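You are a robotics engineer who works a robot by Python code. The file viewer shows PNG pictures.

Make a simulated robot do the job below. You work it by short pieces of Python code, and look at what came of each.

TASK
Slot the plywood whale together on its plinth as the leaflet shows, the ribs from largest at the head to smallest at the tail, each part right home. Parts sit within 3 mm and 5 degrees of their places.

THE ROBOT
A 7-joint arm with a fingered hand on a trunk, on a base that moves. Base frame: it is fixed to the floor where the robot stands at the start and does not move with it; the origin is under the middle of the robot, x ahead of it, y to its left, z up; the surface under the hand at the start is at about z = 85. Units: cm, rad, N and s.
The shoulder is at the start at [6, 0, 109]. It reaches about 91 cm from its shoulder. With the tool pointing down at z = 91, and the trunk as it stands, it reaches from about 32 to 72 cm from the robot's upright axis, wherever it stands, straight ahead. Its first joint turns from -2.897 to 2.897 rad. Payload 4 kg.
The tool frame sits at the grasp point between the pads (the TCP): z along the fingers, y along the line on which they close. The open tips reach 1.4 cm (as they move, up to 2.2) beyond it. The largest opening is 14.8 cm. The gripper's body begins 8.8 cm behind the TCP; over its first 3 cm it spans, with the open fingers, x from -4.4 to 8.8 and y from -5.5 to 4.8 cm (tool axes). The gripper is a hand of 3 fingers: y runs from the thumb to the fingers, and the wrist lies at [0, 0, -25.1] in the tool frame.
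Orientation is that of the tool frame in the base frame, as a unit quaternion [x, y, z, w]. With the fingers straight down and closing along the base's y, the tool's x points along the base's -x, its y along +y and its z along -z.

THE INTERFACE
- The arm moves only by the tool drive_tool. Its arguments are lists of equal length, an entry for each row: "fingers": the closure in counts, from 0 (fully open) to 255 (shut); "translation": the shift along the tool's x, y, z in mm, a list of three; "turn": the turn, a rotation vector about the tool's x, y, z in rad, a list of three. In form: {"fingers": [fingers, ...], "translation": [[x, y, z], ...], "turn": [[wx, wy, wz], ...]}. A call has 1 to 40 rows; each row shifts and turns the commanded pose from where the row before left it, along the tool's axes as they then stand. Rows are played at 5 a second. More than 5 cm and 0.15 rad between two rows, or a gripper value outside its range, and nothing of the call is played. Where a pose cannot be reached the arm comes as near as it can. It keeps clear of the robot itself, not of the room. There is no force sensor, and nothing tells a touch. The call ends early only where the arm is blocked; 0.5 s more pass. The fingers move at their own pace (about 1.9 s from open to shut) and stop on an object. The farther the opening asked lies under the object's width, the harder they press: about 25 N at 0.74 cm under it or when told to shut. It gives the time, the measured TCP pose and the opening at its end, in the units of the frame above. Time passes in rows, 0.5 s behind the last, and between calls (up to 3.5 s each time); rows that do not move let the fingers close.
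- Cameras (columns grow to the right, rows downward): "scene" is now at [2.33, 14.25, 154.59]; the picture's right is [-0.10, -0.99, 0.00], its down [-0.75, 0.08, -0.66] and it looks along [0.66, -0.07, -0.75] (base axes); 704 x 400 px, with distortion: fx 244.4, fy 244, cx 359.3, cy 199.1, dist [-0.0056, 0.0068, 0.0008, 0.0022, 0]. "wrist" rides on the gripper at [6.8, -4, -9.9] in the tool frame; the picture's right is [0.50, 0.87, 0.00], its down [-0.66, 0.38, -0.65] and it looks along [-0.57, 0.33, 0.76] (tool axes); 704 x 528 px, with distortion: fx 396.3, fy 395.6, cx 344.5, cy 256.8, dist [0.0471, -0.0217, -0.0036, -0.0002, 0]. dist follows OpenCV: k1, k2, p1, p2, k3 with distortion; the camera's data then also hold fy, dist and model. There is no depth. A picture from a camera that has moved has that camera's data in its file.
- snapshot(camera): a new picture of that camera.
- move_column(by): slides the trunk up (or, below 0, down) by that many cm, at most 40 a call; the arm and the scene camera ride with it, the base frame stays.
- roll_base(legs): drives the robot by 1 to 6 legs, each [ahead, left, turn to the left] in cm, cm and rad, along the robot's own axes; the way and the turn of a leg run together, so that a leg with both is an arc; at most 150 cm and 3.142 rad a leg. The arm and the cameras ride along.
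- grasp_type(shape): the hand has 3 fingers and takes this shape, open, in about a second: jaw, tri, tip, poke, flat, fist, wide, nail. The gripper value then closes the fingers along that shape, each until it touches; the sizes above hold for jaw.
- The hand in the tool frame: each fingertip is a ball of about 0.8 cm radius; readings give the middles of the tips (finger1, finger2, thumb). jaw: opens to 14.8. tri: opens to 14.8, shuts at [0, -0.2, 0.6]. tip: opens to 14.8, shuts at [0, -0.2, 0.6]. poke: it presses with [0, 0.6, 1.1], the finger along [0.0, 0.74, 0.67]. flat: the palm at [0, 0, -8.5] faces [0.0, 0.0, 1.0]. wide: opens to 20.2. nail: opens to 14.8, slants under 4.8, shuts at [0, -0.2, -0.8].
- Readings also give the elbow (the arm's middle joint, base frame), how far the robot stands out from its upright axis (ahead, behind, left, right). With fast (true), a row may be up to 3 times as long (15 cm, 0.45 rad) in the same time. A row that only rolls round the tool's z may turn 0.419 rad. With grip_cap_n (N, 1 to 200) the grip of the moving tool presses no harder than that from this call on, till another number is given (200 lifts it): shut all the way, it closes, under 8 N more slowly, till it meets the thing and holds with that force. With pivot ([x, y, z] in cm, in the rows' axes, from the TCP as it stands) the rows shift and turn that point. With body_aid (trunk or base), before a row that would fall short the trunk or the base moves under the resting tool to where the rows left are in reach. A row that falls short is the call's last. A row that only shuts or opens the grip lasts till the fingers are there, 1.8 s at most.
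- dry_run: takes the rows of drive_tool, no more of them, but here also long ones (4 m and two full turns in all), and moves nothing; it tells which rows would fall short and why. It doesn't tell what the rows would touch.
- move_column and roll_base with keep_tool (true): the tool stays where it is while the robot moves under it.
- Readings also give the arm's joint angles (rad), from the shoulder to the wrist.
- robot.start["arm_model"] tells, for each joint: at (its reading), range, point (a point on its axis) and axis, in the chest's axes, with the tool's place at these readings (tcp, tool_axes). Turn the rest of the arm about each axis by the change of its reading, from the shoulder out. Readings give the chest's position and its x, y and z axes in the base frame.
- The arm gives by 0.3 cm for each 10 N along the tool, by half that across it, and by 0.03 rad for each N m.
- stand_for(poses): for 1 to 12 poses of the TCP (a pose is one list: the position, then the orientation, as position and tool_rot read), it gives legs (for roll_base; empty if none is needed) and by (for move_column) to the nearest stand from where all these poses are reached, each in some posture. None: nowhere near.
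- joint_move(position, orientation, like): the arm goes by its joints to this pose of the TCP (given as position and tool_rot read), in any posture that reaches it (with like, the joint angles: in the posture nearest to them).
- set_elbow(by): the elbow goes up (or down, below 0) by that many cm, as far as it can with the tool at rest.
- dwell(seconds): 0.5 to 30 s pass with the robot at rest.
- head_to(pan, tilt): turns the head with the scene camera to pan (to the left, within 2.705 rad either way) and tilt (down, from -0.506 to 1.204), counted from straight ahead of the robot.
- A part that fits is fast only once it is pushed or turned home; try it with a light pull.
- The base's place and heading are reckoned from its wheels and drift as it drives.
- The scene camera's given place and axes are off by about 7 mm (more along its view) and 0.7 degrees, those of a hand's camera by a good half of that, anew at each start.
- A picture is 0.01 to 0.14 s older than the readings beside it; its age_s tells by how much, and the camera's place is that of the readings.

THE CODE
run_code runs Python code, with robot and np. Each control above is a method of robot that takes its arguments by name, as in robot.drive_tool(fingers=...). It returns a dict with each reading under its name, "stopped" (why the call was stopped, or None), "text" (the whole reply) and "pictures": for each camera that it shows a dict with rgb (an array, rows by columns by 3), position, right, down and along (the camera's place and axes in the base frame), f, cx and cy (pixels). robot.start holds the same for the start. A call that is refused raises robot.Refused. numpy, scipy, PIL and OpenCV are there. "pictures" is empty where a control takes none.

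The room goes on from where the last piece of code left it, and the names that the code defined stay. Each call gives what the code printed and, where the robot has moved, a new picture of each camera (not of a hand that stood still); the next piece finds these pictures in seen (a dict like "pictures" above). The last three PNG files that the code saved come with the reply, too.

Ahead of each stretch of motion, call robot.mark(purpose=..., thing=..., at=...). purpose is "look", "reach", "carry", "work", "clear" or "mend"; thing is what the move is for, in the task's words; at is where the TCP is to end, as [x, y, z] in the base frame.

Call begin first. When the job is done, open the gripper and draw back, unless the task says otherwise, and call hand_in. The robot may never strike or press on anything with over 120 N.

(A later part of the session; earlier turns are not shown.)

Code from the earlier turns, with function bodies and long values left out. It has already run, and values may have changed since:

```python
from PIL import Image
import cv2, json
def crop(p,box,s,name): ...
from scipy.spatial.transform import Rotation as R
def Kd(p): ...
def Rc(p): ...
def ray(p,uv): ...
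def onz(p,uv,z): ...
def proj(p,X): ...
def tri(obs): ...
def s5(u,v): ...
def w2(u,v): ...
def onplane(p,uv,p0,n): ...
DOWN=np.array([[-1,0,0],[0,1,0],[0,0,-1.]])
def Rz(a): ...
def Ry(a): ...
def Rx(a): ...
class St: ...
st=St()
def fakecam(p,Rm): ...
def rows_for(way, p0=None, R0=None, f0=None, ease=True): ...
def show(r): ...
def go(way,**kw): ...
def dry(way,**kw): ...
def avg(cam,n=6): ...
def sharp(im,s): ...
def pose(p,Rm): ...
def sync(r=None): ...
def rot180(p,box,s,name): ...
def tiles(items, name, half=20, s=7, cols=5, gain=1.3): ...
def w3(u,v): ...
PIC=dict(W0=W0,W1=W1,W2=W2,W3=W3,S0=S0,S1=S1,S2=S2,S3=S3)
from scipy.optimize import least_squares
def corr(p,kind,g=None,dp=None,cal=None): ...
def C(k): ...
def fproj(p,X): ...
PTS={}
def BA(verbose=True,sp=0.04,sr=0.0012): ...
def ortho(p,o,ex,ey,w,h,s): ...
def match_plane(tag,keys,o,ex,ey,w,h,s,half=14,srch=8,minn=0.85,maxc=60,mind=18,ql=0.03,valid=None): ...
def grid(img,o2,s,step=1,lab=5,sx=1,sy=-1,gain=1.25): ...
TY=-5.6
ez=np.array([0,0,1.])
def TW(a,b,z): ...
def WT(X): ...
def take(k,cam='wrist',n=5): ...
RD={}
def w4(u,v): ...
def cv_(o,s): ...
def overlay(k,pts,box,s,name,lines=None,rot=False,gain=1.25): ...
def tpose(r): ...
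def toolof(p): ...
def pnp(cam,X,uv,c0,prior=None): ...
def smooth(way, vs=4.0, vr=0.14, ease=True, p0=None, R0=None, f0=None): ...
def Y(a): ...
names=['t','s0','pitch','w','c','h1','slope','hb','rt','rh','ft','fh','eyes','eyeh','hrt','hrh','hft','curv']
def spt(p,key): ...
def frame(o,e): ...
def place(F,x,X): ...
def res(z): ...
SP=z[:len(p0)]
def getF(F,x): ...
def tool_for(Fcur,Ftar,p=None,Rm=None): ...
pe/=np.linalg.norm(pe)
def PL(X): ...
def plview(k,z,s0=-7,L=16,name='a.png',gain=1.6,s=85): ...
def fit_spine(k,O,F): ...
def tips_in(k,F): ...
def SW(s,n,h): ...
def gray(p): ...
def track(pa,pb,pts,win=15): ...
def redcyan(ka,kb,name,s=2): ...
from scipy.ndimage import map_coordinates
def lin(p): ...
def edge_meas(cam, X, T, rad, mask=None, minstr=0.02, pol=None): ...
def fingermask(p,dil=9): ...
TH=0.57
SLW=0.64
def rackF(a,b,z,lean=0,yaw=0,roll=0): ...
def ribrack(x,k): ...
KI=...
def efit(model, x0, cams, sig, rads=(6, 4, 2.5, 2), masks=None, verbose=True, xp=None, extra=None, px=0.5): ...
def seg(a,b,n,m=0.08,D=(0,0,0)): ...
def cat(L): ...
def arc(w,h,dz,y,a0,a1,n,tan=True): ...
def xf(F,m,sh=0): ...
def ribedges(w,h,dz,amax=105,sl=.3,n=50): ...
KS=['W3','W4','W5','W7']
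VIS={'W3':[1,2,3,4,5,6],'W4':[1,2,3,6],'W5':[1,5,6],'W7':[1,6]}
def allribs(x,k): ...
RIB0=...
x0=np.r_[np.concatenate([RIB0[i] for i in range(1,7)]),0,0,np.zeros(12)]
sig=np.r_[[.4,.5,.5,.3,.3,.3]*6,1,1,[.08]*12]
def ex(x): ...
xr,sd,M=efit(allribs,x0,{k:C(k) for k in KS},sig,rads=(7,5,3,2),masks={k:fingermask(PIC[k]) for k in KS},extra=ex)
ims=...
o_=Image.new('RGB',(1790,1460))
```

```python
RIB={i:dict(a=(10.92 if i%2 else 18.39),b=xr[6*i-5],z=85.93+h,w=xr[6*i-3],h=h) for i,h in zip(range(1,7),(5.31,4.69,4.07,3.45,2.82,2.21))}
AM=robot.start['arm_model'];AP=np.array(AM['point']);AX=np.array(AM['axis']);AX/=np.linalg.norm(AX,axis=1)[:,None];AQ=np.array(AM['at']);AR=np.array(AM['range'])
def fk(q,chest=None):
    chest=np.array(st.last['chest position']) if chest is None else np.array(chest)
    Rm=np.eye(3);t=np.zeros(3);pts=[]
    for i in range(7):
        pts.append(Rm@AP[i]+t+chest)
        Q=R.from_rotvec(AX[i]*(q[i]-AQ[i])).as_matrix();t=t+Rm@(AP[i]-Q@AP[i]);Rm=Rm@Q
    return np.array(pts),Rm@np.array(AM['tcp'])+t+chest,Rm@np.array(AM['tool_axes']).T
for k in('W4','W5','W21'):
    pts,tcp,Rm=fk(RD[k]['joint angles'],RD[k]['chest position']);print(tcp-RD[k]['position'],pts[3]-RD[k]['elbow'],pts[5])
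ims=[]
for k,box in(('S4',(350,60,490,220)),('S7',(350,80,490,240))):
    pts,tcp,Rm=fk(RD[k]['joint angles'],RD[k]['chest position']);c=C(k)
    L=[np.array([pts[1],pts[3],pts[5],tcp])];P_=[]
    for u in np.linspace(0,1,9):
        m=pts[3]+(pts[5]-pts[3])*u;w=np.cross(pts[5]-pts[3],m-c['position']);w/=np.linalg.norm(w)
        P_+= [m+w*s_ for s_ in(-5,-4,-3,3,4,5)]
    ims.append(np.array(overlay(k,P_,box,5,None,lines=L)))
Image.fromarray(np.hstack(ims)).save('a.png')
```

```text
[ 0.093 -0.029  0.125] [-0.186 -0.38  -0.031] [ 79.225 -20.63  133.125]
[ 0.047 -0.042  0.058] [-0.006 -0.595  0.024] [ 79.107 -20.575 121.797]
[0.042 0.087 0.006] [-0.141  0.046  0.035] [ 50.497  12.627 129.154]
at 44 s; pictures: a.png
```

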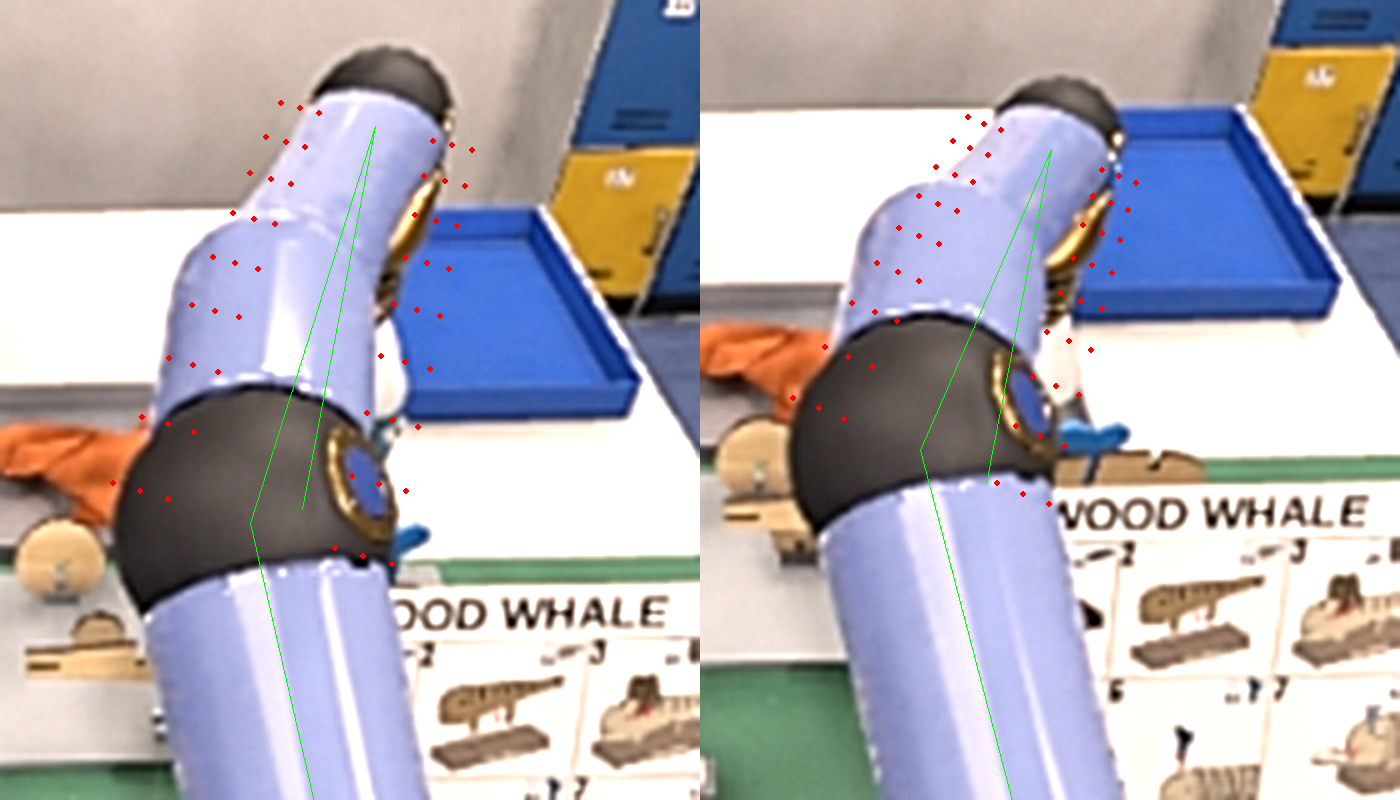

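```python
def swivel(pts):
    u=pts[5]-pts[1];u/=np.linalg.norm(u);l=np.cross(ez,u);l/=np.linalg.norm(l);up=np.cross(u,l);e=pts[3]-pts[1]
    return np.degrees(np.arctan2(e@l,e@up))
def ik(p,Rm,q0,sw):
    def f(q):
        pts,t,Rt=fk(q);return np.r_[t-p,20*R.from_matrix(Rt@Rm.T).as_rotvec(),0.05*(swivel(pts)-sw)]
    s=least_squares(f,np.clip(q0,AR[:,0]+1e-3,AR[:,1]-1e-3),bounds=(AR[:,0],AR[:,1]),max_nfev=40);return s.x,np.abs(s.fun[:6]).max()
LTL,LTR,LBL=PTS['leafTL'].copy(),PTS['leafTR'].copy(),PTS['leafBL'].copy()
print(LTL,LTR,LBL)
def d_leaf(X):
    e1=LTR-LTL;L1=np.linalg.norm(e1);e1=e1/L1;e2=LBL-LTL;e2=e2-e1*(e2@e1);L2=np.linalg.norm(e2);e2=e2/L2
    Y_=X-LTL;u=np.clip(Y_@e1,0,L1);v=np.clip(Y_@e2,0,L2);return np.linalg.norm(Y_-u[:,None]*e1-v[:,None]*e2,axis=1)
def hand_spheres(rho=3.0):
    S=[((0,0,-12),5.5),((0,0,-16),5),((0,0,-20),4.3),((6.8,-3.9,-11),2.6),((4.5,-2.6,-13),3)]
    for a in(30,150,270):
        d=np.array([np.cos(np.radians(a)),np.sin(np.radians(a)),0]);kn=3.9+0.5*rho
        S+=[(d*rho+[0,0,.6],.9),(d*(0.65*rho+2.1)+[0,0,-1.0],1.1),(d*kn+[0,0,-3.6],1.35),(d*(kn+3.6)/2+[0,0,-6],1.3),(d*3.6+[0,0,-8.6],1.4)]
    return np.array([s[0] for s in S],float),np.array([s[1] for s in S])
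def clear_q(q,rho=3):
    pts,t,Rt=fk(q);u=np.linspace(0,1,20)[:,None]
    A=np.vstack([pts[3]+(pts[4]-pts[3])*u,pts[4]+(pts[5]-pts[4])*u]);ra=np.r_[np.linspace(5.2,4.7,20),np.linspace(4.7,3.8,20)]
    H,rh=hand_spheres(rho)
    return (d_leaf(A)-ra).min(),(d_leaf(t+H@Rt.T)-rh).min()
def check(way,sws=(15,45),every=2,q0=None):
    for sw in sws:
        q=np.array(st.last['joint angles'] if q0 is None else q0);out=[]
        for i,w in enumerate(way):
            if i%every and i<len(way)-1: continue
            q,e=ik(np.array(w[0]),w[1],q,sw);pts=fk(q)[0];out.append((*clear_q(q,8.2-7.4*w[2]/255),e,np.linalg.norm(pts[5]-pts[1])))
        o=np.array(out);print('sw',sw,'arm clr %.1f hand clr %.1f ikerr %.2f maxreach %.1f'%(o[:,0].min(),o[:,1].min(),o[:,2].max(),o[:,3].max()),'q',q)
PC=np.array([0,-0.3,0.5])
def pickR(th,ph=0): return Rz(TY+0.15)@Rx(-ph)@Ry(-th)@Y(-90)
for i,th,ph,dep in[(1,10,0,1.5),(2,27,0,1.5),(3,10,12,1.4),(4,27,5,1.3),(5,9,0,1.2),(6,27,0,1.2),(6,27,15,1.2)]:
    d=RIB[i];Rp=pickR(th,ph);p=TW(d['a'],d['b'],d['z']+d['h']-dep)-Rp@PC;print(i,p,end=' ');check([(p,Rp,200)],q0=RD['W5']['joint angles'])
print([round(swivel(fk(RD[k]['joint angles'])[0])) for k in('W3','W4','W5','W7','W8','W21')])
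```

```text
[ 68.329 -13.168 111.836] [ 64.214 -55.188 111.784] [ 53.143 -11.728  85.648]
1 [ 86.96  -20.749  95.594] sw 15 arm clr 8.7 hand clr 11.5 ikerr 0.00 maxreach 63.2 q [ 0.046  1.094 -0.295  0.844  0.314  1.063 -0.199]
sw 45 arm clr 7.4 hand clr 11.5 ikerr 0.00 maxreach 63.2 q [-0.145  1.208 -0.855  0.844  0.878  1.185 -0.398]
2 [95.695 -6.491 94.392] sw 15 arm clr 8.6 hand clr 15.5 ikerr 0.00 maxreach 64.1 q [-0.173  1.194 -0.283  0.751  0.237  0.754  0.088]
sw 45 arm clr 9.3 hand clr 15.5 ikerr 0.00 maxreach 64.1 q [-0.34   1.292 -0.827  0.751  0.883  0.857 -0.14 ]
3 [ 85.805 -32.528  93.203] sw 15 arm clr 6.2 hand clr 11.5 ikerr 0.00 maxreach 63.8 q [ 0.164  1.17  -0.286  0.78   0.102  0.998 -0.22 ]
sw 45 arm clr 5.0 hand clr 11.5 ikerr 0.00 maxreach 63.8 q [-0.011  1.273 -0.833  0.78   0.696  1.076 -0.435]
4 [ 93.847 -25.332  92.109] sw 15 arm clr 4.3 hand clr 13.3 ikerr 0.00 maxreach 63.4 q [ 0.085  1.198 -0.282  0.82   0.322  0.675 -0.257]
sw 45 arm clr 2.9 hand clr 13.3 ikerr 0.00 maxreach 63.4 q [-0.096  1.305 -0.823  0.82   0.986  0.804 -0.506]
5 [88.141 -8.802 90.911] sw 15 arm clr 6.8 hand clr 13.1 ikerr 0.00 maxreach 63.8 q [-0.13   1.195 -0.283  0.784  0.281  1.034  0.012]
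sw 45 arm clr 7.2 hand clr 13.1 ikerr 0.00 maxreach 63.8 q [-0.304  1.297 -0.826  0.784  0.855  1.143 -0.18 ]
6 [ 94.72  -16.436  89.732] sw 15 arm clr 2.7 hand clr 13.7 ikerr 0.00 maxreach 63.2 q [-0.027  1.224 -0.279  0.841  0.378  0.639 -0.165]
sw 45 arm clr 2.1 hand clr 13.7 ikerr 0.00 maxreach 63.2 q [-0.212  1.333 -0.814  0.841  1.047  0.781 -0.416]
6 [ 94.734 -16.286  89.712] sw 15 arm clr 3.8 hand clr 14.3 ikerr 0.00 maxreach 63.6 q [-0.114  1.255 -0.276  0.802 -0.084  0.661  0.172]
sw 45 arm clr 4.8 hand clr 14.3 ikerr 0.00 maxreach 63.6 q [-0.29   1.357 -0.808  0.802  0.64   0.718 -0.141]
[27, 43, 42, 41, 6, 4]
at 44 s; pictures: none, as the robot has not moved
```

```python
def pickpose(i,th,ph,dep,da=0):
    d=RIB[i];Rp=pickR(th,ph);up=Rz(TY)@Rx(-ph)@ez
    rad=1/np.hypot(np.sin(np.radians(ph))/d['w'],np.cos(np.radians(ph))/d['h'])
    return TW(d['a']+da,d['b'],d['z'])+up*(rad-dep)-Rp@PC,Rp
gp,gR=pickpose(1,10,0,1.5)
way=smooth([((58,13,107),Y(45),100),((73,5,107),Ry(-4)@Y(-30),120),((83.5,-12,104.5),Ry(-9)@Y(-85),150),(gp+[0,0,4],gR,165)],vs=4,vr=0.14)
check(way);dry(way)
robot.mark(purpose='reach',thing='largest rib',at=gp.tolist())
r=go(way,grip_cap_n=8)
def settle_take(k,n=4):
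    prev=None
    for i in range(12):
        p=robot.snapshot(camera='wrist')['pictures']['wrist'];g=cv2.GaussianBlur(gray(p),(0,0),2).astype(float)
        if prev is not None and (np.abs(g-prev)>12).sum()<30: break
        prev=g
    return take(k,n=n)
settle_take('W22')
def ribfit(i,k,F0,sig=(.03,.03,.03,.3,.3,.3),amax=105,sl=.5,rads=(8,5,3,2),name='a.png',box=(150,0,560,400),s=2.6,edges=None,mask=None):
    d=RIB[i];E=ribedges(d['w'],d['h'],0,amax,sl) if edges is None else edges
    def Fx(x): return F0[0]+F0[1]@x[3:],F0[1]@R.from_rotvec(x[:3]).as_matrix()
    m=fingermask(PIC[k]) if mask is None else mask
    x,sd,M=efit(lambda x,k:xf(Fx(x),E),np.zeros(6),{k:C(k)},sig,rads=rads,masks={k:m})
    print('rib',i,'drot',np.degrees(x[:3]),'+-',np.degrees(sd[:3]),'dpos',x[3:],'+-',sd[3:])
    F=Fx(x)
    if name: overlay(k,xf(F,E)[0],box,s,name)
    return F
d=RIB[1];Fr1=ribfit(1,'W22',rackF(d['a'],d['b'],d['z'],0,0.15),sig=(.01,.005,.005,.3,.3,.1))
```

```text
sw 15 arm clr 11.5 hand clr 7.3 ikerr 0.00 maxreach 63.6 q [ 0.05   1.052 -0.3    0.8    0.302  1.147 -0.186]
sw 45 arm clr 10.3 hand clr 7.3 ikerr 0.11 maxreach 63.6 q [-0.135  1.162 -0.869  0.8    0.851  1.259 -0.371]
26 rows: every row is in reach
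fingertips at the last pose, as now bent (base frame): [[90.0, -16.7, 99.4], [89.1, -25.2, 99.4], [82.1, -20.3, 98.1]]
t 50.1 stopped None pos [86.98, -20.68, 99.49] err [ 0.02   0.069 -0.104] roterr deg [-0.077  0.011 -0.172] open 5.11
  q [-0.119, 1.148, -0.812, 0.789, 0.792, 1.251, -0.347] elbow [52.26, -9.18, 126.62] base [14.5, -10.31, 0.002] chest [14.45, -10.06, 115.27] tips [[2.93, 1.73, 0.59], [-2.85, 1.72, 0.58], [-0.02, -3.51, 0.61]]
   W22 64 of 72 inl 63 med 0.15
rib 1 drot [0.089 0.003 0.296] +- [0.106 0.256 0.108] dpos [-0.132 -0.119 -0.034] +- [0.017 0.013 0.032]
at 50 s; pictures: scene, wrist, a.png
```

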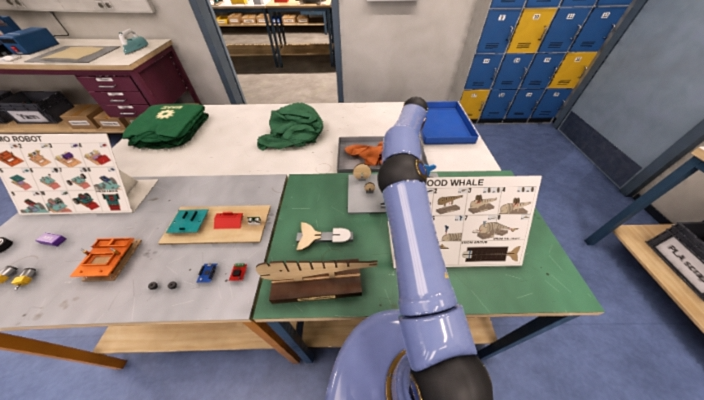

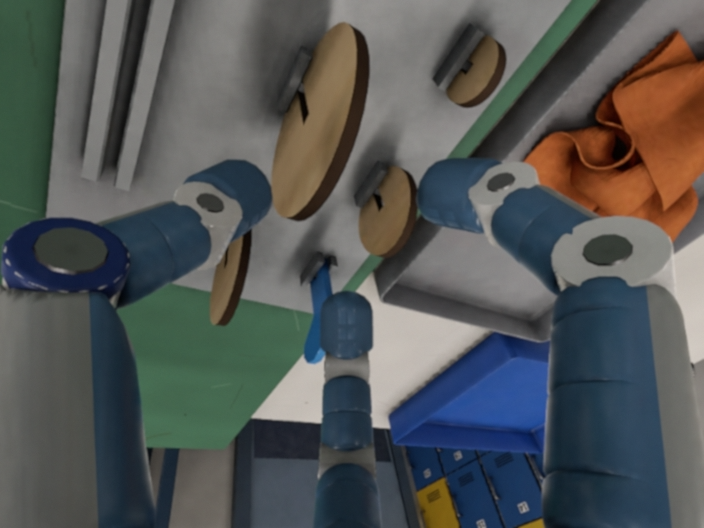

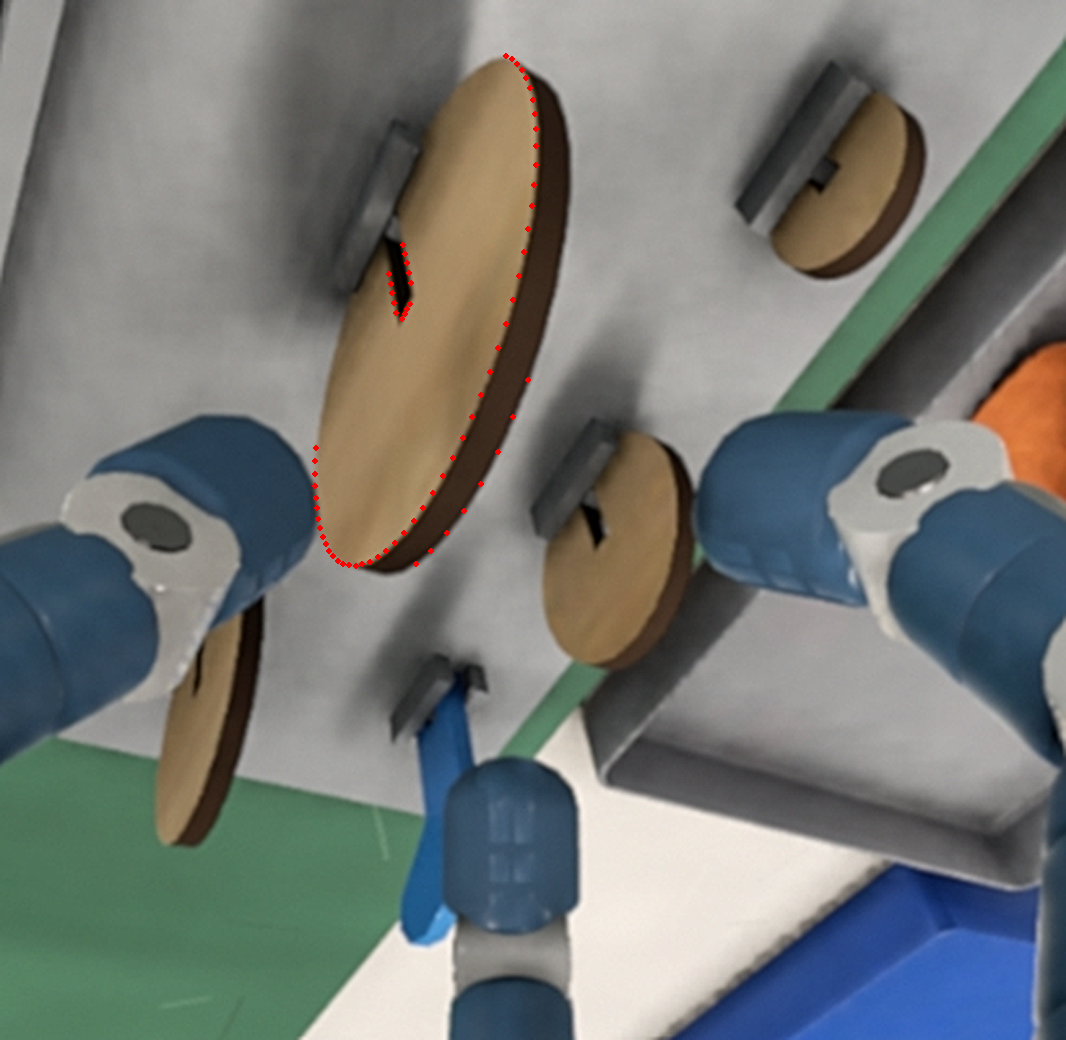

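```python
def to_tool(k,F):
    p_,R_=toolof(PIC[k]);return R_.T@(F[0]-p_),R_.T@F[1]
def from_tool(G,p=None,Rm=None):
    p=st.p if p is None else p;Rm=st.R if Rm is None else Rm
    return p+Rm@G[0],Rm@G[1]
def cmdF(k,F): return from_tool(to_tool(k,F))
d=RIB[1];dl=cmdF('W22',Fr1)[0]-TW(d['a'],d['b'],d['z']);print(dl)
gp1=gp+dl*[1,1,0.5]
r=go([(gp1+[0,0,1],gR,175,1.6),(gp1,gR,195,1),(gp1,gR,255,1),(gp1,gR,255,1),(gp1,gR,255,1)],grip_cap_n=8)
settle_take('W23')
robot.mark(purpose='carry',thing='largest rib',at=(gp1+[0,0,4]).tolist())
r=go([(gp1+[0,0,1.5],gR,255,0.6),(gp1+[0,0,4],gR,255,1.3)])
settle_take('W24')
Image.fromarray(np.hstack([np.array(sharp(Image.fromarray(PIC[k]['rgb']).crop((200,0,500,360)),2.5)) for k in('W23','W24')])).save('a.png')
```

```text
[-0.118 -0.118 -0.103]
t 53.0 stopped None pos [86.91, -20.71, 95.43] err [ 0.068  0.157 -0.113] roterr deg [-0.168  0.097 -0.018] open 0.51
  q [-0.124, 1.189, -0.782, 0.843, 0.803, 1.162, -0.374] elbow [52.62, -8.38, 125.6] base [14.51, -10.31, 0.002] chest [14.46, -10.08, 115.27] tips [[0.56, 0.51, 0.62], [-0.63, 0.49, 0.6], [-0.09, -1.26, 0.59]]
t 54.5 stopped None pos [86.94, -20.84, 99.5] err [ 0.098  0.027 -0.043] roterr deg [-0.176 -0.065 -0.017] open 0.51
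  q [-0.126, 1.147, -0.822, 0.808, 0.805, 1.243, -0.361] elbow [52.11, -8.87, 127.0] base [14.51, -10.31, 0.002] chest [14.46, -10.07, 115.3] tips [[0.6, 0.39, 0.5], [-0.62, 0.41, 0.48], [-0.09, -1.26, 0.59]]
at 54 s; pictures: scene, wrist, a.png
```

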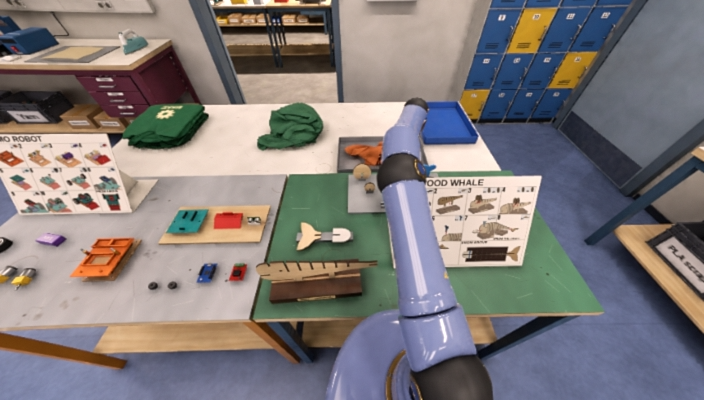

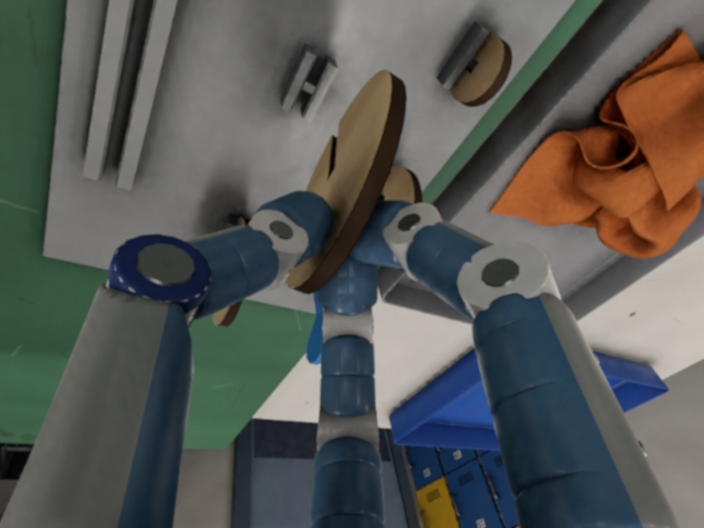

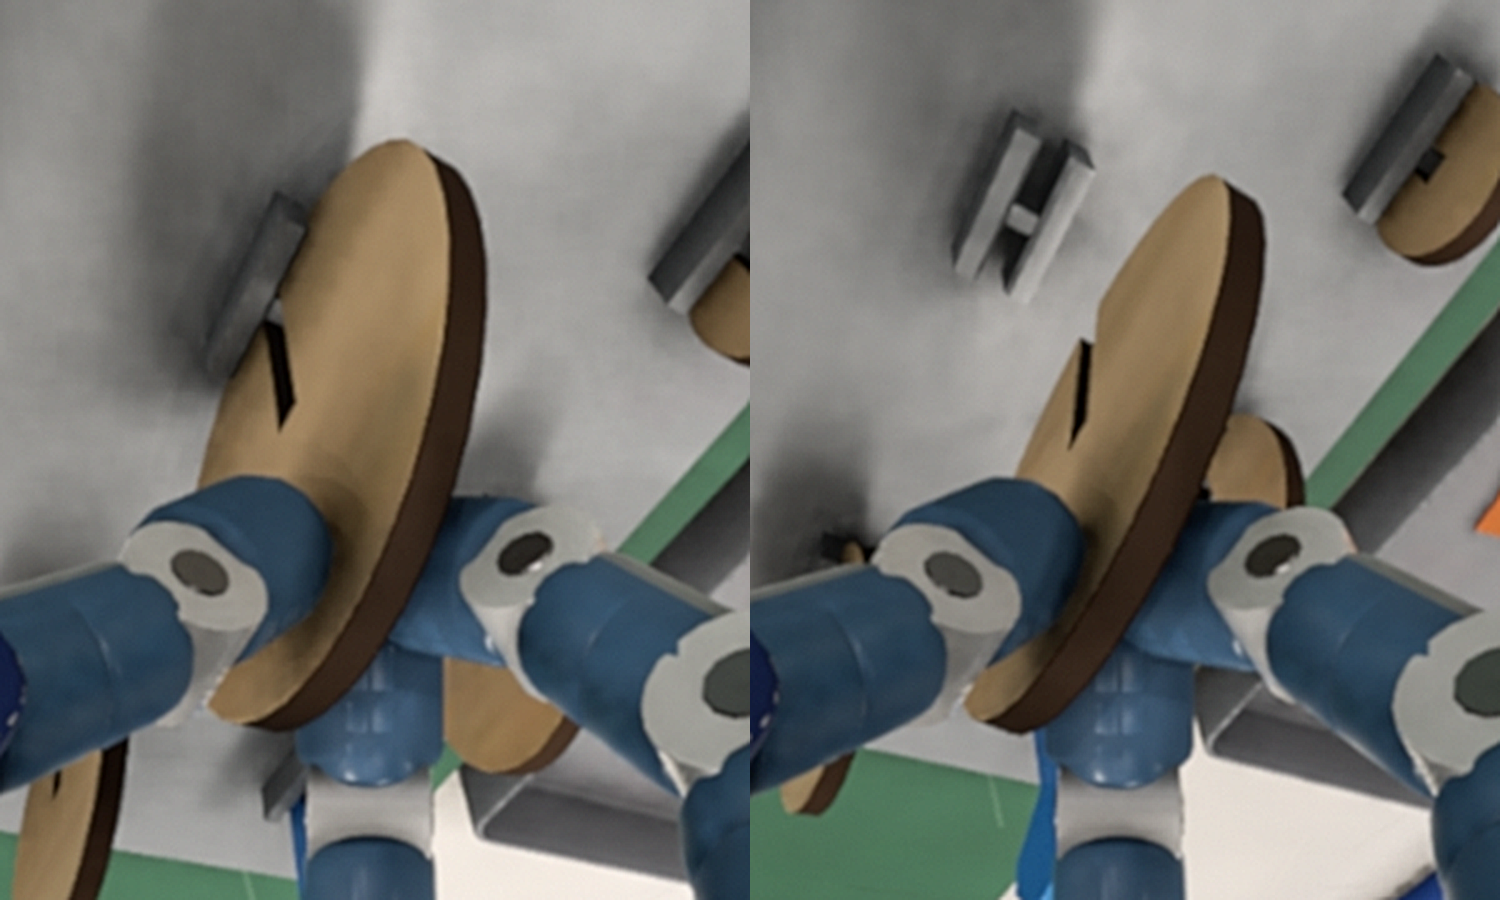

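```python
RT=np.diag([-1.,1,-1])
def guess_in_hand(i,dep,lean=0,ph=0):
    G1=RT@Rx(lean)@Ry(ph);return np.array([0,-0.42,0.55])-G1@np.array([0,0,RIB[i]['h']-dep]),G1
def pic_F(k,G):
    p_,R_=toolof(PIC[k]);return from_tool(G,p_,R_)
def fullrib(i):
    d=RIB[i];w,h=d['w'],d['h'];am=180-np.degrees(np.arcsin(0.6/w))
    return cat([arc(w,h,0,-TH/2,-am,am,90),seg((-SLW/2,-TH/2,0),(SLW/2,-TH/2,0),4,.25,(0,0,1)),seg((-SLW/2,-TH/2,0),(-SLW/2,-TH/2,-.93*h),10,.1,(-1,0,0)),seg((SLW/2,-TH/2,0),(SLW/2,-TH/2,-.93*h),10,.1,(1,0,0)),arc(w,h,0,TH/2,-75,25,20,False)])
def desc(G):
    e=R.from_matrix(RT.T@G[1]).as_euler('xyz',degrees=True);print('in hand: o',G[0],'lean,roll,yaw',e)
F=ribfit(1,'W24',pic_F('W24',guess_in_hand(1,1.5)),sig=(.1,.05,.05,.3,.3,.3),edges=fullrib(1),rads=(12,8,5,3,2,2),box=(230,30,470,330),s=3.5)
G1=to_tool('W24',F);desc(G1)
```

```text
W24 86 of 134 inl 82 med 0.24
rib 1 drot [ 2.279 -2.493  0.225] +- [0.079 0.435 0.095] dpos [0.034 0.018 0.303] +- [0.013 0.006 0.027]
in hand: o [-0.034 -0.402  4.057] lean,roll,yaw [ 2.276 -2.497  0.176]
at 54 s; pictures: a.png
```

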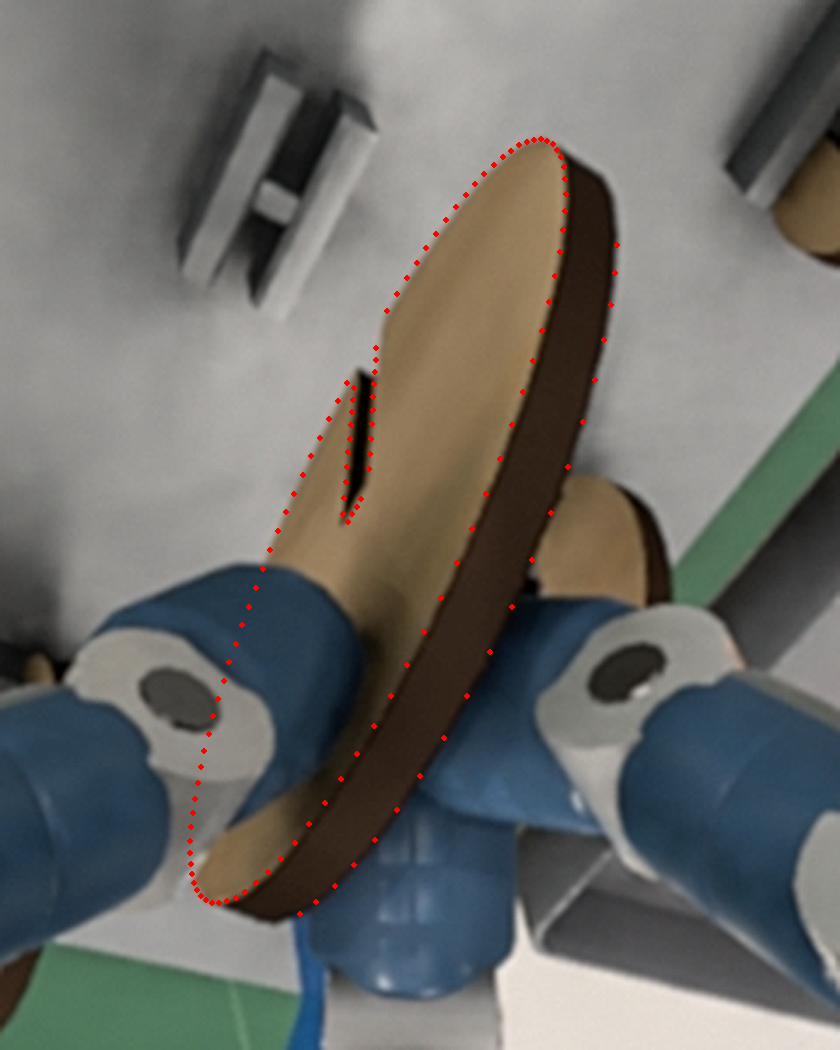

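```python
d=RIB[1]
F23=ribfit(1,'W23',rackF(d['a']-.1,d['b']+.1,d['z'],0,0.15),sig=(.05,.05,.05,.3,.3,.3),sl=.65,amax=125,rads=(10,6,3,2,2),box=(230,30,470,330),s=3.5)
desc(to_tool('W23',F23))
def rect(k,F,face=-1,W_=6,H_=6,s=60):
    return grid(ortho(C(k),F[0]+F[1]@[-W_,face*TH/2,H_],F[1][:,0],-F[1][:,2],2*W_,2*H_,s),(-W_,H_),s,step=1)
Image.fromarray(np.hstack([rect('W23',F23),rect('W24',F)])).save('b.png')
```

```text
W23 45 of 72 inl 44 med 0.08
rib 1 drot [1.477 0.226 0.163] +- [0.162 0.619 0.198] dpos [ 0.214 -0.136 -0.11 ] +- [0.02  0.013 0.033]
in hand: o [-0.045 -1.125  4.137] lean,roll,yaw [-8.401  0.301  0.141]
at 54 s; pictures: a.png, b.png
```

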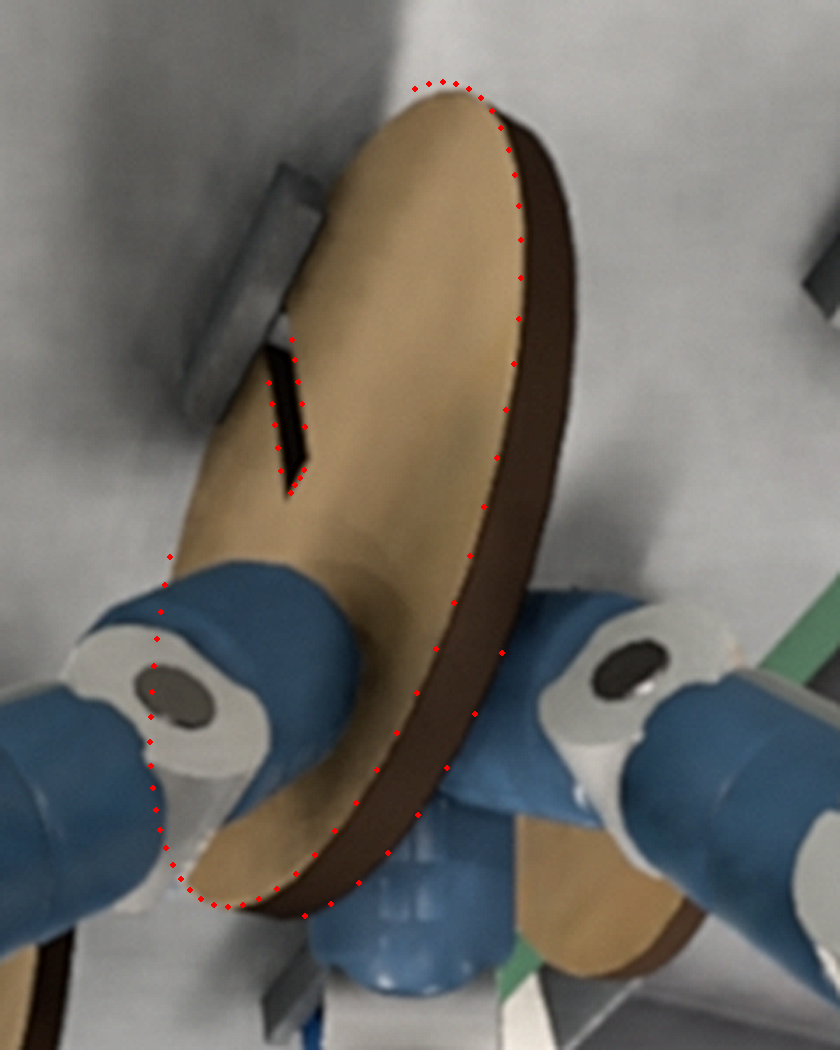

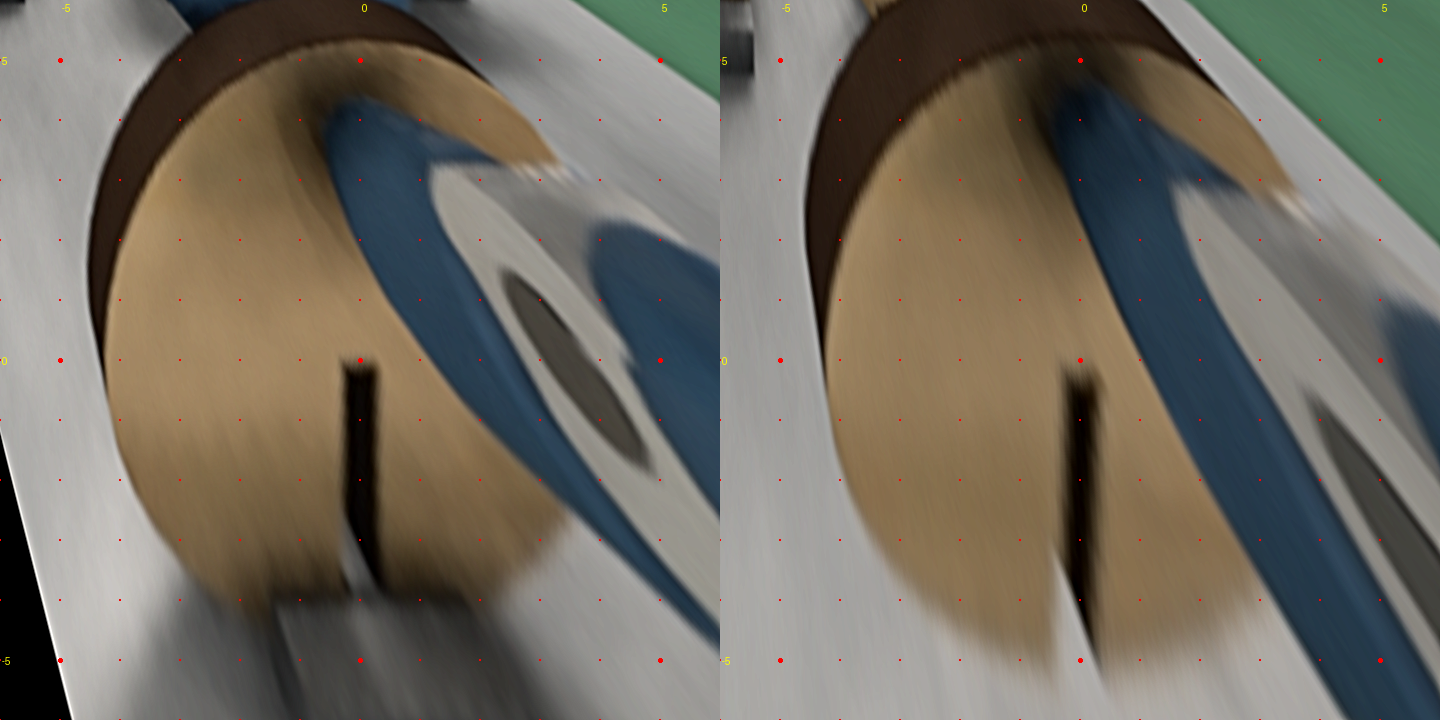

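```python
SF=frame([51.32,13.15,95.05],pe)
spd=dict(zip(names,SP));SS={i:spd['s0']+(3-i)*spd['pitch'] for i in range(1,7)}
def rib_target(i,hh,SFr=None):
    SFr=SF if SFr is None else SFr
    return SFr[0]+SFr[1]@[SS[i],0,hh],SFr[1]@Rz(-90)
def tool_at(G,F):
    Rm=F[1]@G[1].T;return F[0]-Rm@G[0],Rm
hp,hR=tool_at(G1,rib_target(1,2*5.3+1.0));print(hp)
way=smooth([((85,-14,106),Ry(-9)@Y(-88),255),((75,4,111),Ry(-4)@Y(-55),255),((58,18,112.5),Y(-12),255),(hp,hR,255)],vs=3.8,vr=0.12)
check(way);dry(way)
robot.mark(purpose='carry',thing='largest rib',at=hp.tolist())
r=go(way)
settle_take('W25')
F=ribfit(1,'W25',pic_F('W25',G1),sig=(.05,.05,.05,.3,.3,.3),edges=fullrib(1),rads=(6,4,3,2,2),box=(100,0,600,400),s=2.6)
G1=to_tool('W25',F);desc(G1)
```

```text
[ 51.662  20.591 110.685]
sw 15 arm clr 12.6 hand clr 9.1 ikerr 0.00 maxreach 63.4 q [-1.29   0.394 -0.664  1.675  0.251  1.221 -0.977]
sw 45 arm clr 11.4 hand clr 9.1 ikerr 0.00 maxreach 63.4 q [-1.673  0.721 -1.356  1.675  0.692  1.402 -1.34 ]
18 rows: every row is in reach
fingertips at the last pose, as now bent (base frame): [[51.0, 21.0, 110.2], [52.2, 20.9, 110.1], [51.6, 19.2, 110.1]]
t 58.5 stopped None pos [51.5, 20.69, 110.63] err [-0.162  0.099 -0.055] roterr deg [-0.048  0.113 -0.082] open 0.52
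  q [-1.319, 0.401, -0.698, 1.676, 0.267, 1.225, -0.988] elbow [26.64, 4.68, 145.22] base [14.51, -10.31, 0.002] chest [14.45, -10.08, 115.28] tips [[0.6, 0.39, 0.5], [-0.62, 0.41, 0.48], [-0.09, -1.26, 0.59]]
   W25 95 of 134 inl 93 med 0.23
rib 1 drot [ 0.816  0.581 -0.217] +- [0.056 0.35  0.08 ] dpos [ 0.018  0.072 -0.021] +- [0.01  0.005 0.023]
in hand: o [-0.053 -0.329  4.074] lean,roll,yaw [ 3.099 -1.907 -0.014]
at 58 s; pictures: scene, wrist, a.png
```

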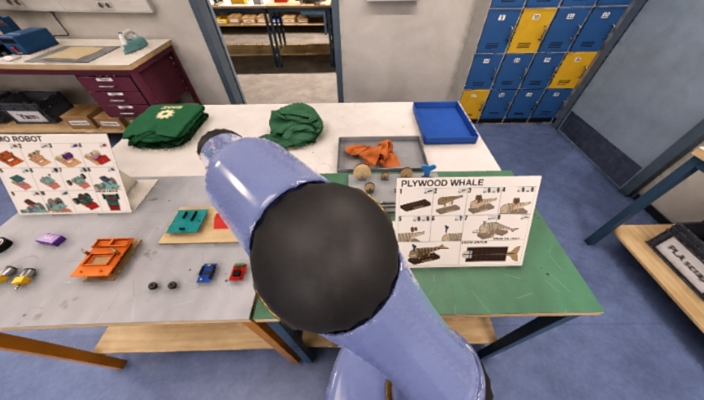

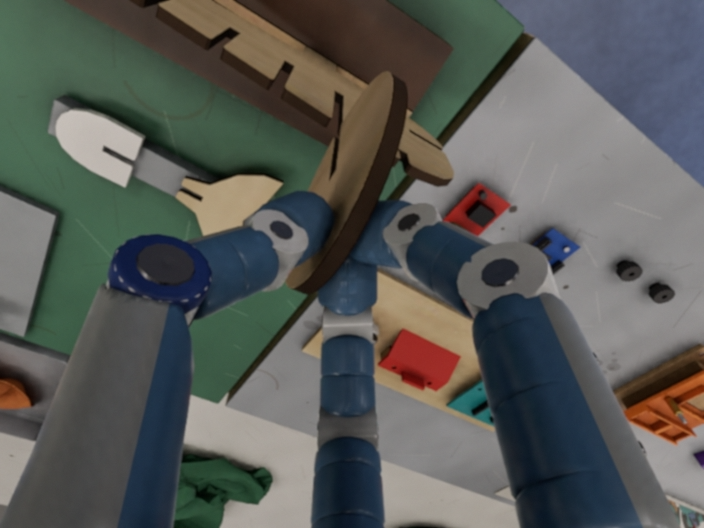

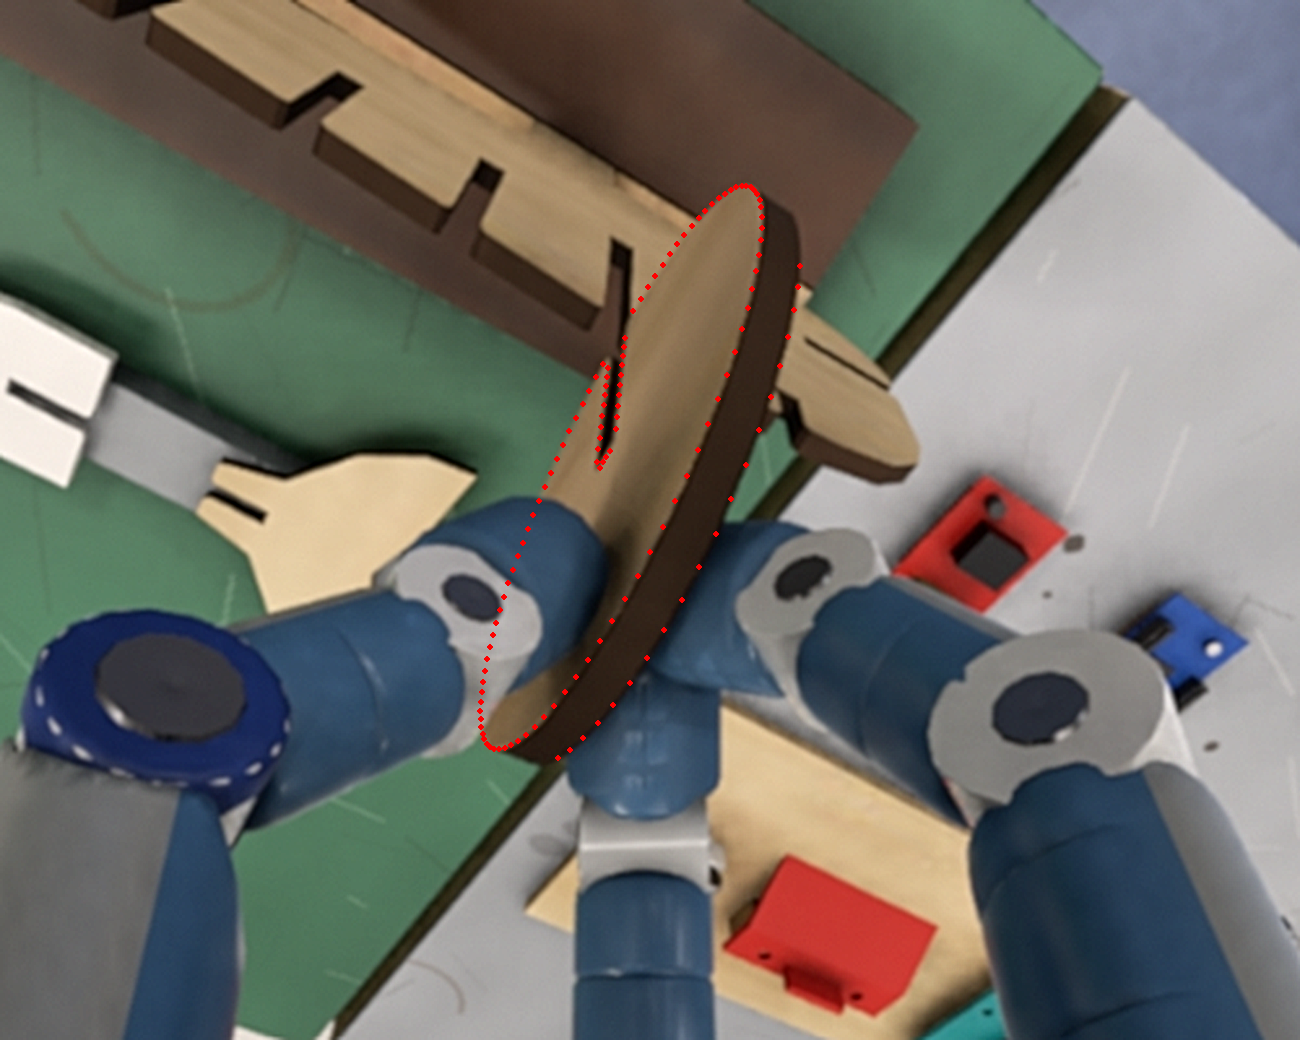

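```python
def stop(s): return spd['h1']+spd['slope']*s+spd['curv']*s*s
def spine_edges(side=1,slots=range(1,7),cam_s=None):
    L=[];y=side*TH/2;w=SLW/2;c=0.15
    for i in slots:
        s=SS[i]
        L+=[seg((s-w,y,0),(s+w,y,0),4,.25,(0,0,-1))]
        for sg in(-1,1): L+=[seg((s+sg*w,y,0),(s+sg*w,y,stop(s)-0.25),8,.1,(sg,0,0))]
        a=s-w-c;b=(SS[i+1]+w+c) if i<6 else s-3
        L+=[seg((a,y,stop(a)),(b,y,stop(b)),8,.1,(0,0,-1)),seg((a,-y,stop(a)),(b,-y,stop(b)),8,.1)]
    return cat(L)
def polymask(cam,polys,dil=7):
    m=np.zeros(cam['rgb'].shape[:2],np.uint8)
    for X in polys:
        q=fproj(cam,X);cv2.fillConvexPoly(m,cv2.convexHull(np.clip(q,-3000,3000).astype(np.int32)),1)
    return cv2.dilate(m,np.ones((dil,dil),np.uint8))>0
def ribsolid(i,F):
    d=RIB[i];X=np.vstack([arc(d['w'],d['h'],0,y,0,360,40)[0] for y in(-TH/2,TH/2)]);return F[0]+X@F[1].T
HANDM=None
def handmask(k):
    p_,R_=toolof(PIC[k]);c=C(k);m=np.zeros((528,704),np.uint8)
    a=fingermask(PIC[k],15).astype(np.uint8);return cv2.morphologyEx(a,cv2.MORPH_CLOSE,np.ones((61,61),np.uint8))>0
def spinefit(k,hide=(),F0=None,slots=range(1,7),sig=(.02,.004,.005,.2,.2,.15),rads=(6,4,3,2,2),side=1,name=None):
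    F0=SF if F0 is None else F0;E=spine_edges(side,slots);c=C(k)
    m=handmask(k)|polymask(c,hide)
    def Fx(x): return F0[0]+F0[1]@x[3:],F0[1]@R.from_rotvec(x[:3]).as_matrix()
    x,sd,M=efit(lambda x,k:xf(Fx(x),E),np.zeros(6),{k:c},sig,rads=rads,masks={k:m})
    print('spine drot',np.degrees(x[:3]),'+-',np.degrees(sd[:3]),'dpos',x[3:],'+-',sd[3:])
    return Fx(x),xf(Fx(x),E)[0][M[k][2]]
def relrib(i,F,Fs):
    T=rib_target(i,0,Fs);o=T[1].T@(F[0]-T[0]);Rr=T[1].T@F[1];bot=o+Rr@[0,0,-RIB[i]['h']]
    print('rib rel slot (x across, y along, up): centre',o,'mouth',bot,'lean,roll,yaw',R.from_matrix(Rr).as_euler('xyz',degrees=True));return o
Fs,Xs=spinefit('W25',[ribsolid(1,F)]);relrib(1,F,Fs)
overlay('W25',Xs,(100,0,500,250),3.4,'a.png')
```

```text
W25 104 of 216 inl 104 med 0.21
spine drot [ 0.492 -0.142  0.025] +- [0.129 0.151 0.081] dpos [-0.039  0.128  0.028] +- [0.007 0.011 0.04 ]
rib rel slot (x across, y along, up): centre [-0.251  0.302 11.524] mouth [-0.274  0.364  6.215] lean,roll,yaw [ 0.677  0.245 -0.243]
at 58 s; pictures: a.png
```

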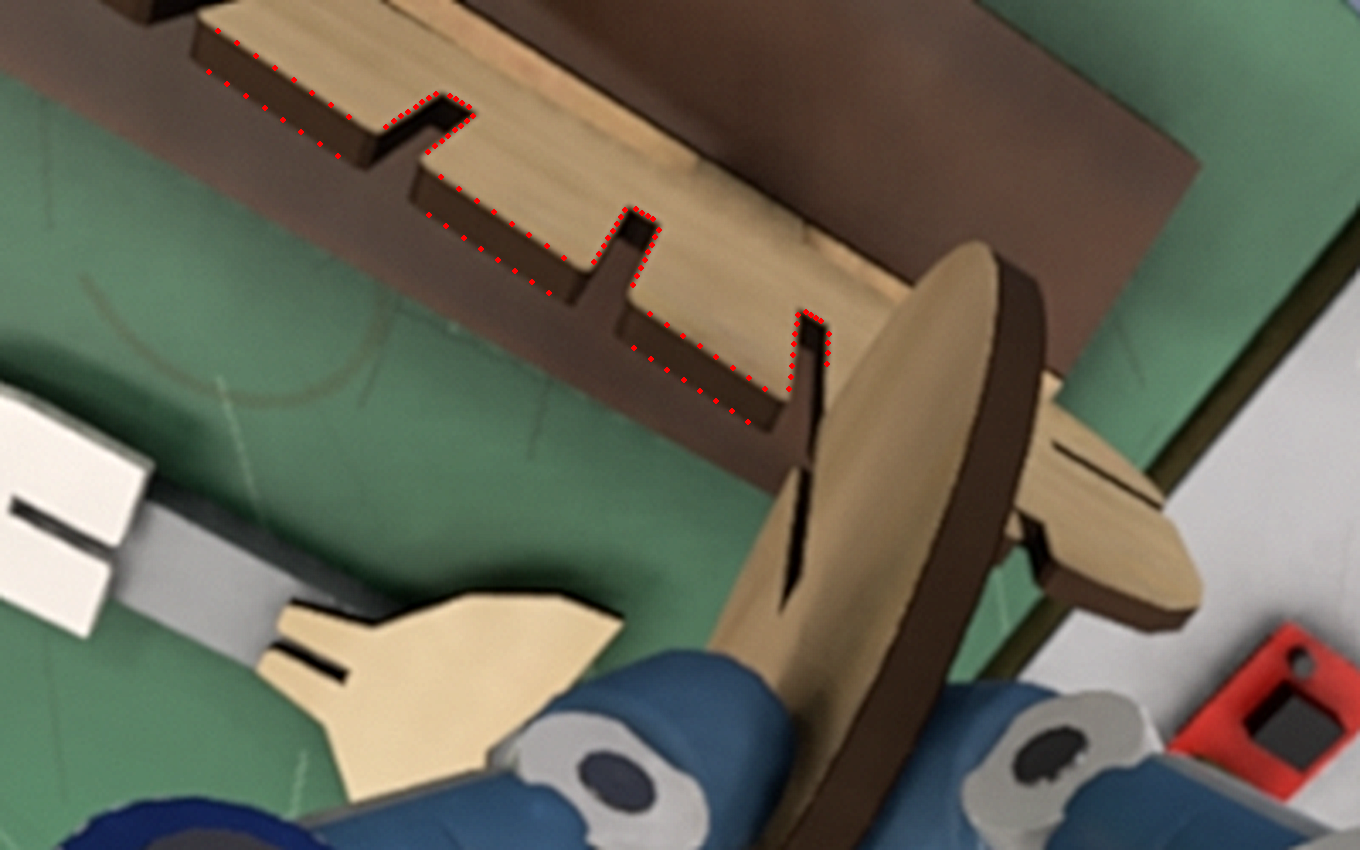

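```python
def aim(k,F,Ftar):
    # commanded tool pose that brings the held part from F to Ftar (both in picture k's frame)
    return tool_for(cmdF(k,F),cmdF(k,Ftar))
pa,Ra=aim('W25',F,rib_target(1,10.9,Fs));pb,Rb=aim('W25',F,rib_target(1,5.8,Fs))
robot.mark(purpose='carry',thing='largest rib',at=pb.tolist())
r=go([(pa,Ra,255,0.5),(pb,Rb,255,1.0)])
settle_take('W26')
def look_rib(i,k,G,placed=(),rads=(5,3,2,2),slots=range(1,7)):
    F=ribfit(i,k,pic_F(k,G),sig=(.05,.05,.05,.3,.3,.3),edges=fullrib(i),rads=rads,name=None)
    Fs,Xs=spinefit(k,[ribsolid(i,F)]+[ribsolid(j,rib_target(j,0)) for j in placed],slots=slots);relrib(i,F,Fs)
    G=to_tool(k,F);desc(G)
    overlay(k,np.vstack([Xs,xf(F,fullrib(i))[0][::2]]),(170,0,500,310),3.6,'a.png');return F,Fs,G
F,Fs,G1=look_rib(1,'W26',G1)
```

```text
t 60.3 stopped None pos [51.76, 20.39, 104.8] err [-0.094  0.044 -0.153] roterr deg [-0.164  0.241 -0.083] open 0.52
  q [-1.279, 0.475, -0.653, 1.756, 0.302, 1.086, -1.026] elbow [27.8, 6.47, 143.97] base [14.51, -10.31, 0.002] chest [14.45, -10.05, 115.28] tips [[0.6, 0.39, 0.5], [-0.62, 0.41, 0.48], [-0.09, -1.26, 0.59]]
   W26 75 of 134 inl 73 med 0.22
rib 1 drot [ 0.425 -3.213  0.247] +- [0.071 0.994 0.127] dpos [-0.031 -0.007  0.13 ] +- [0.012 0.008 0.039]
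   W26 95 of 216 inl 94 med 0.20
spine drot [ 0.583 -0.281  0.128] +- [0.13  0.139 0.08 ] dpos [-0.053  0.003 -0.099] +- [0.008 0.01  0.028]
rib rel slot (x across, y along, up): centre [ 0.064 -0.048  6.016] mouth [ 0.369 -0.029  0.715] lean,roll,yaw [ 0.197 -3.297  0.202]
in hand: o [-0.018 -0.343  3.945] lean,roll,yaw [ 3.52  -5.128  0.048]
at 61 s; pictures: scene, wrist, a.png
```

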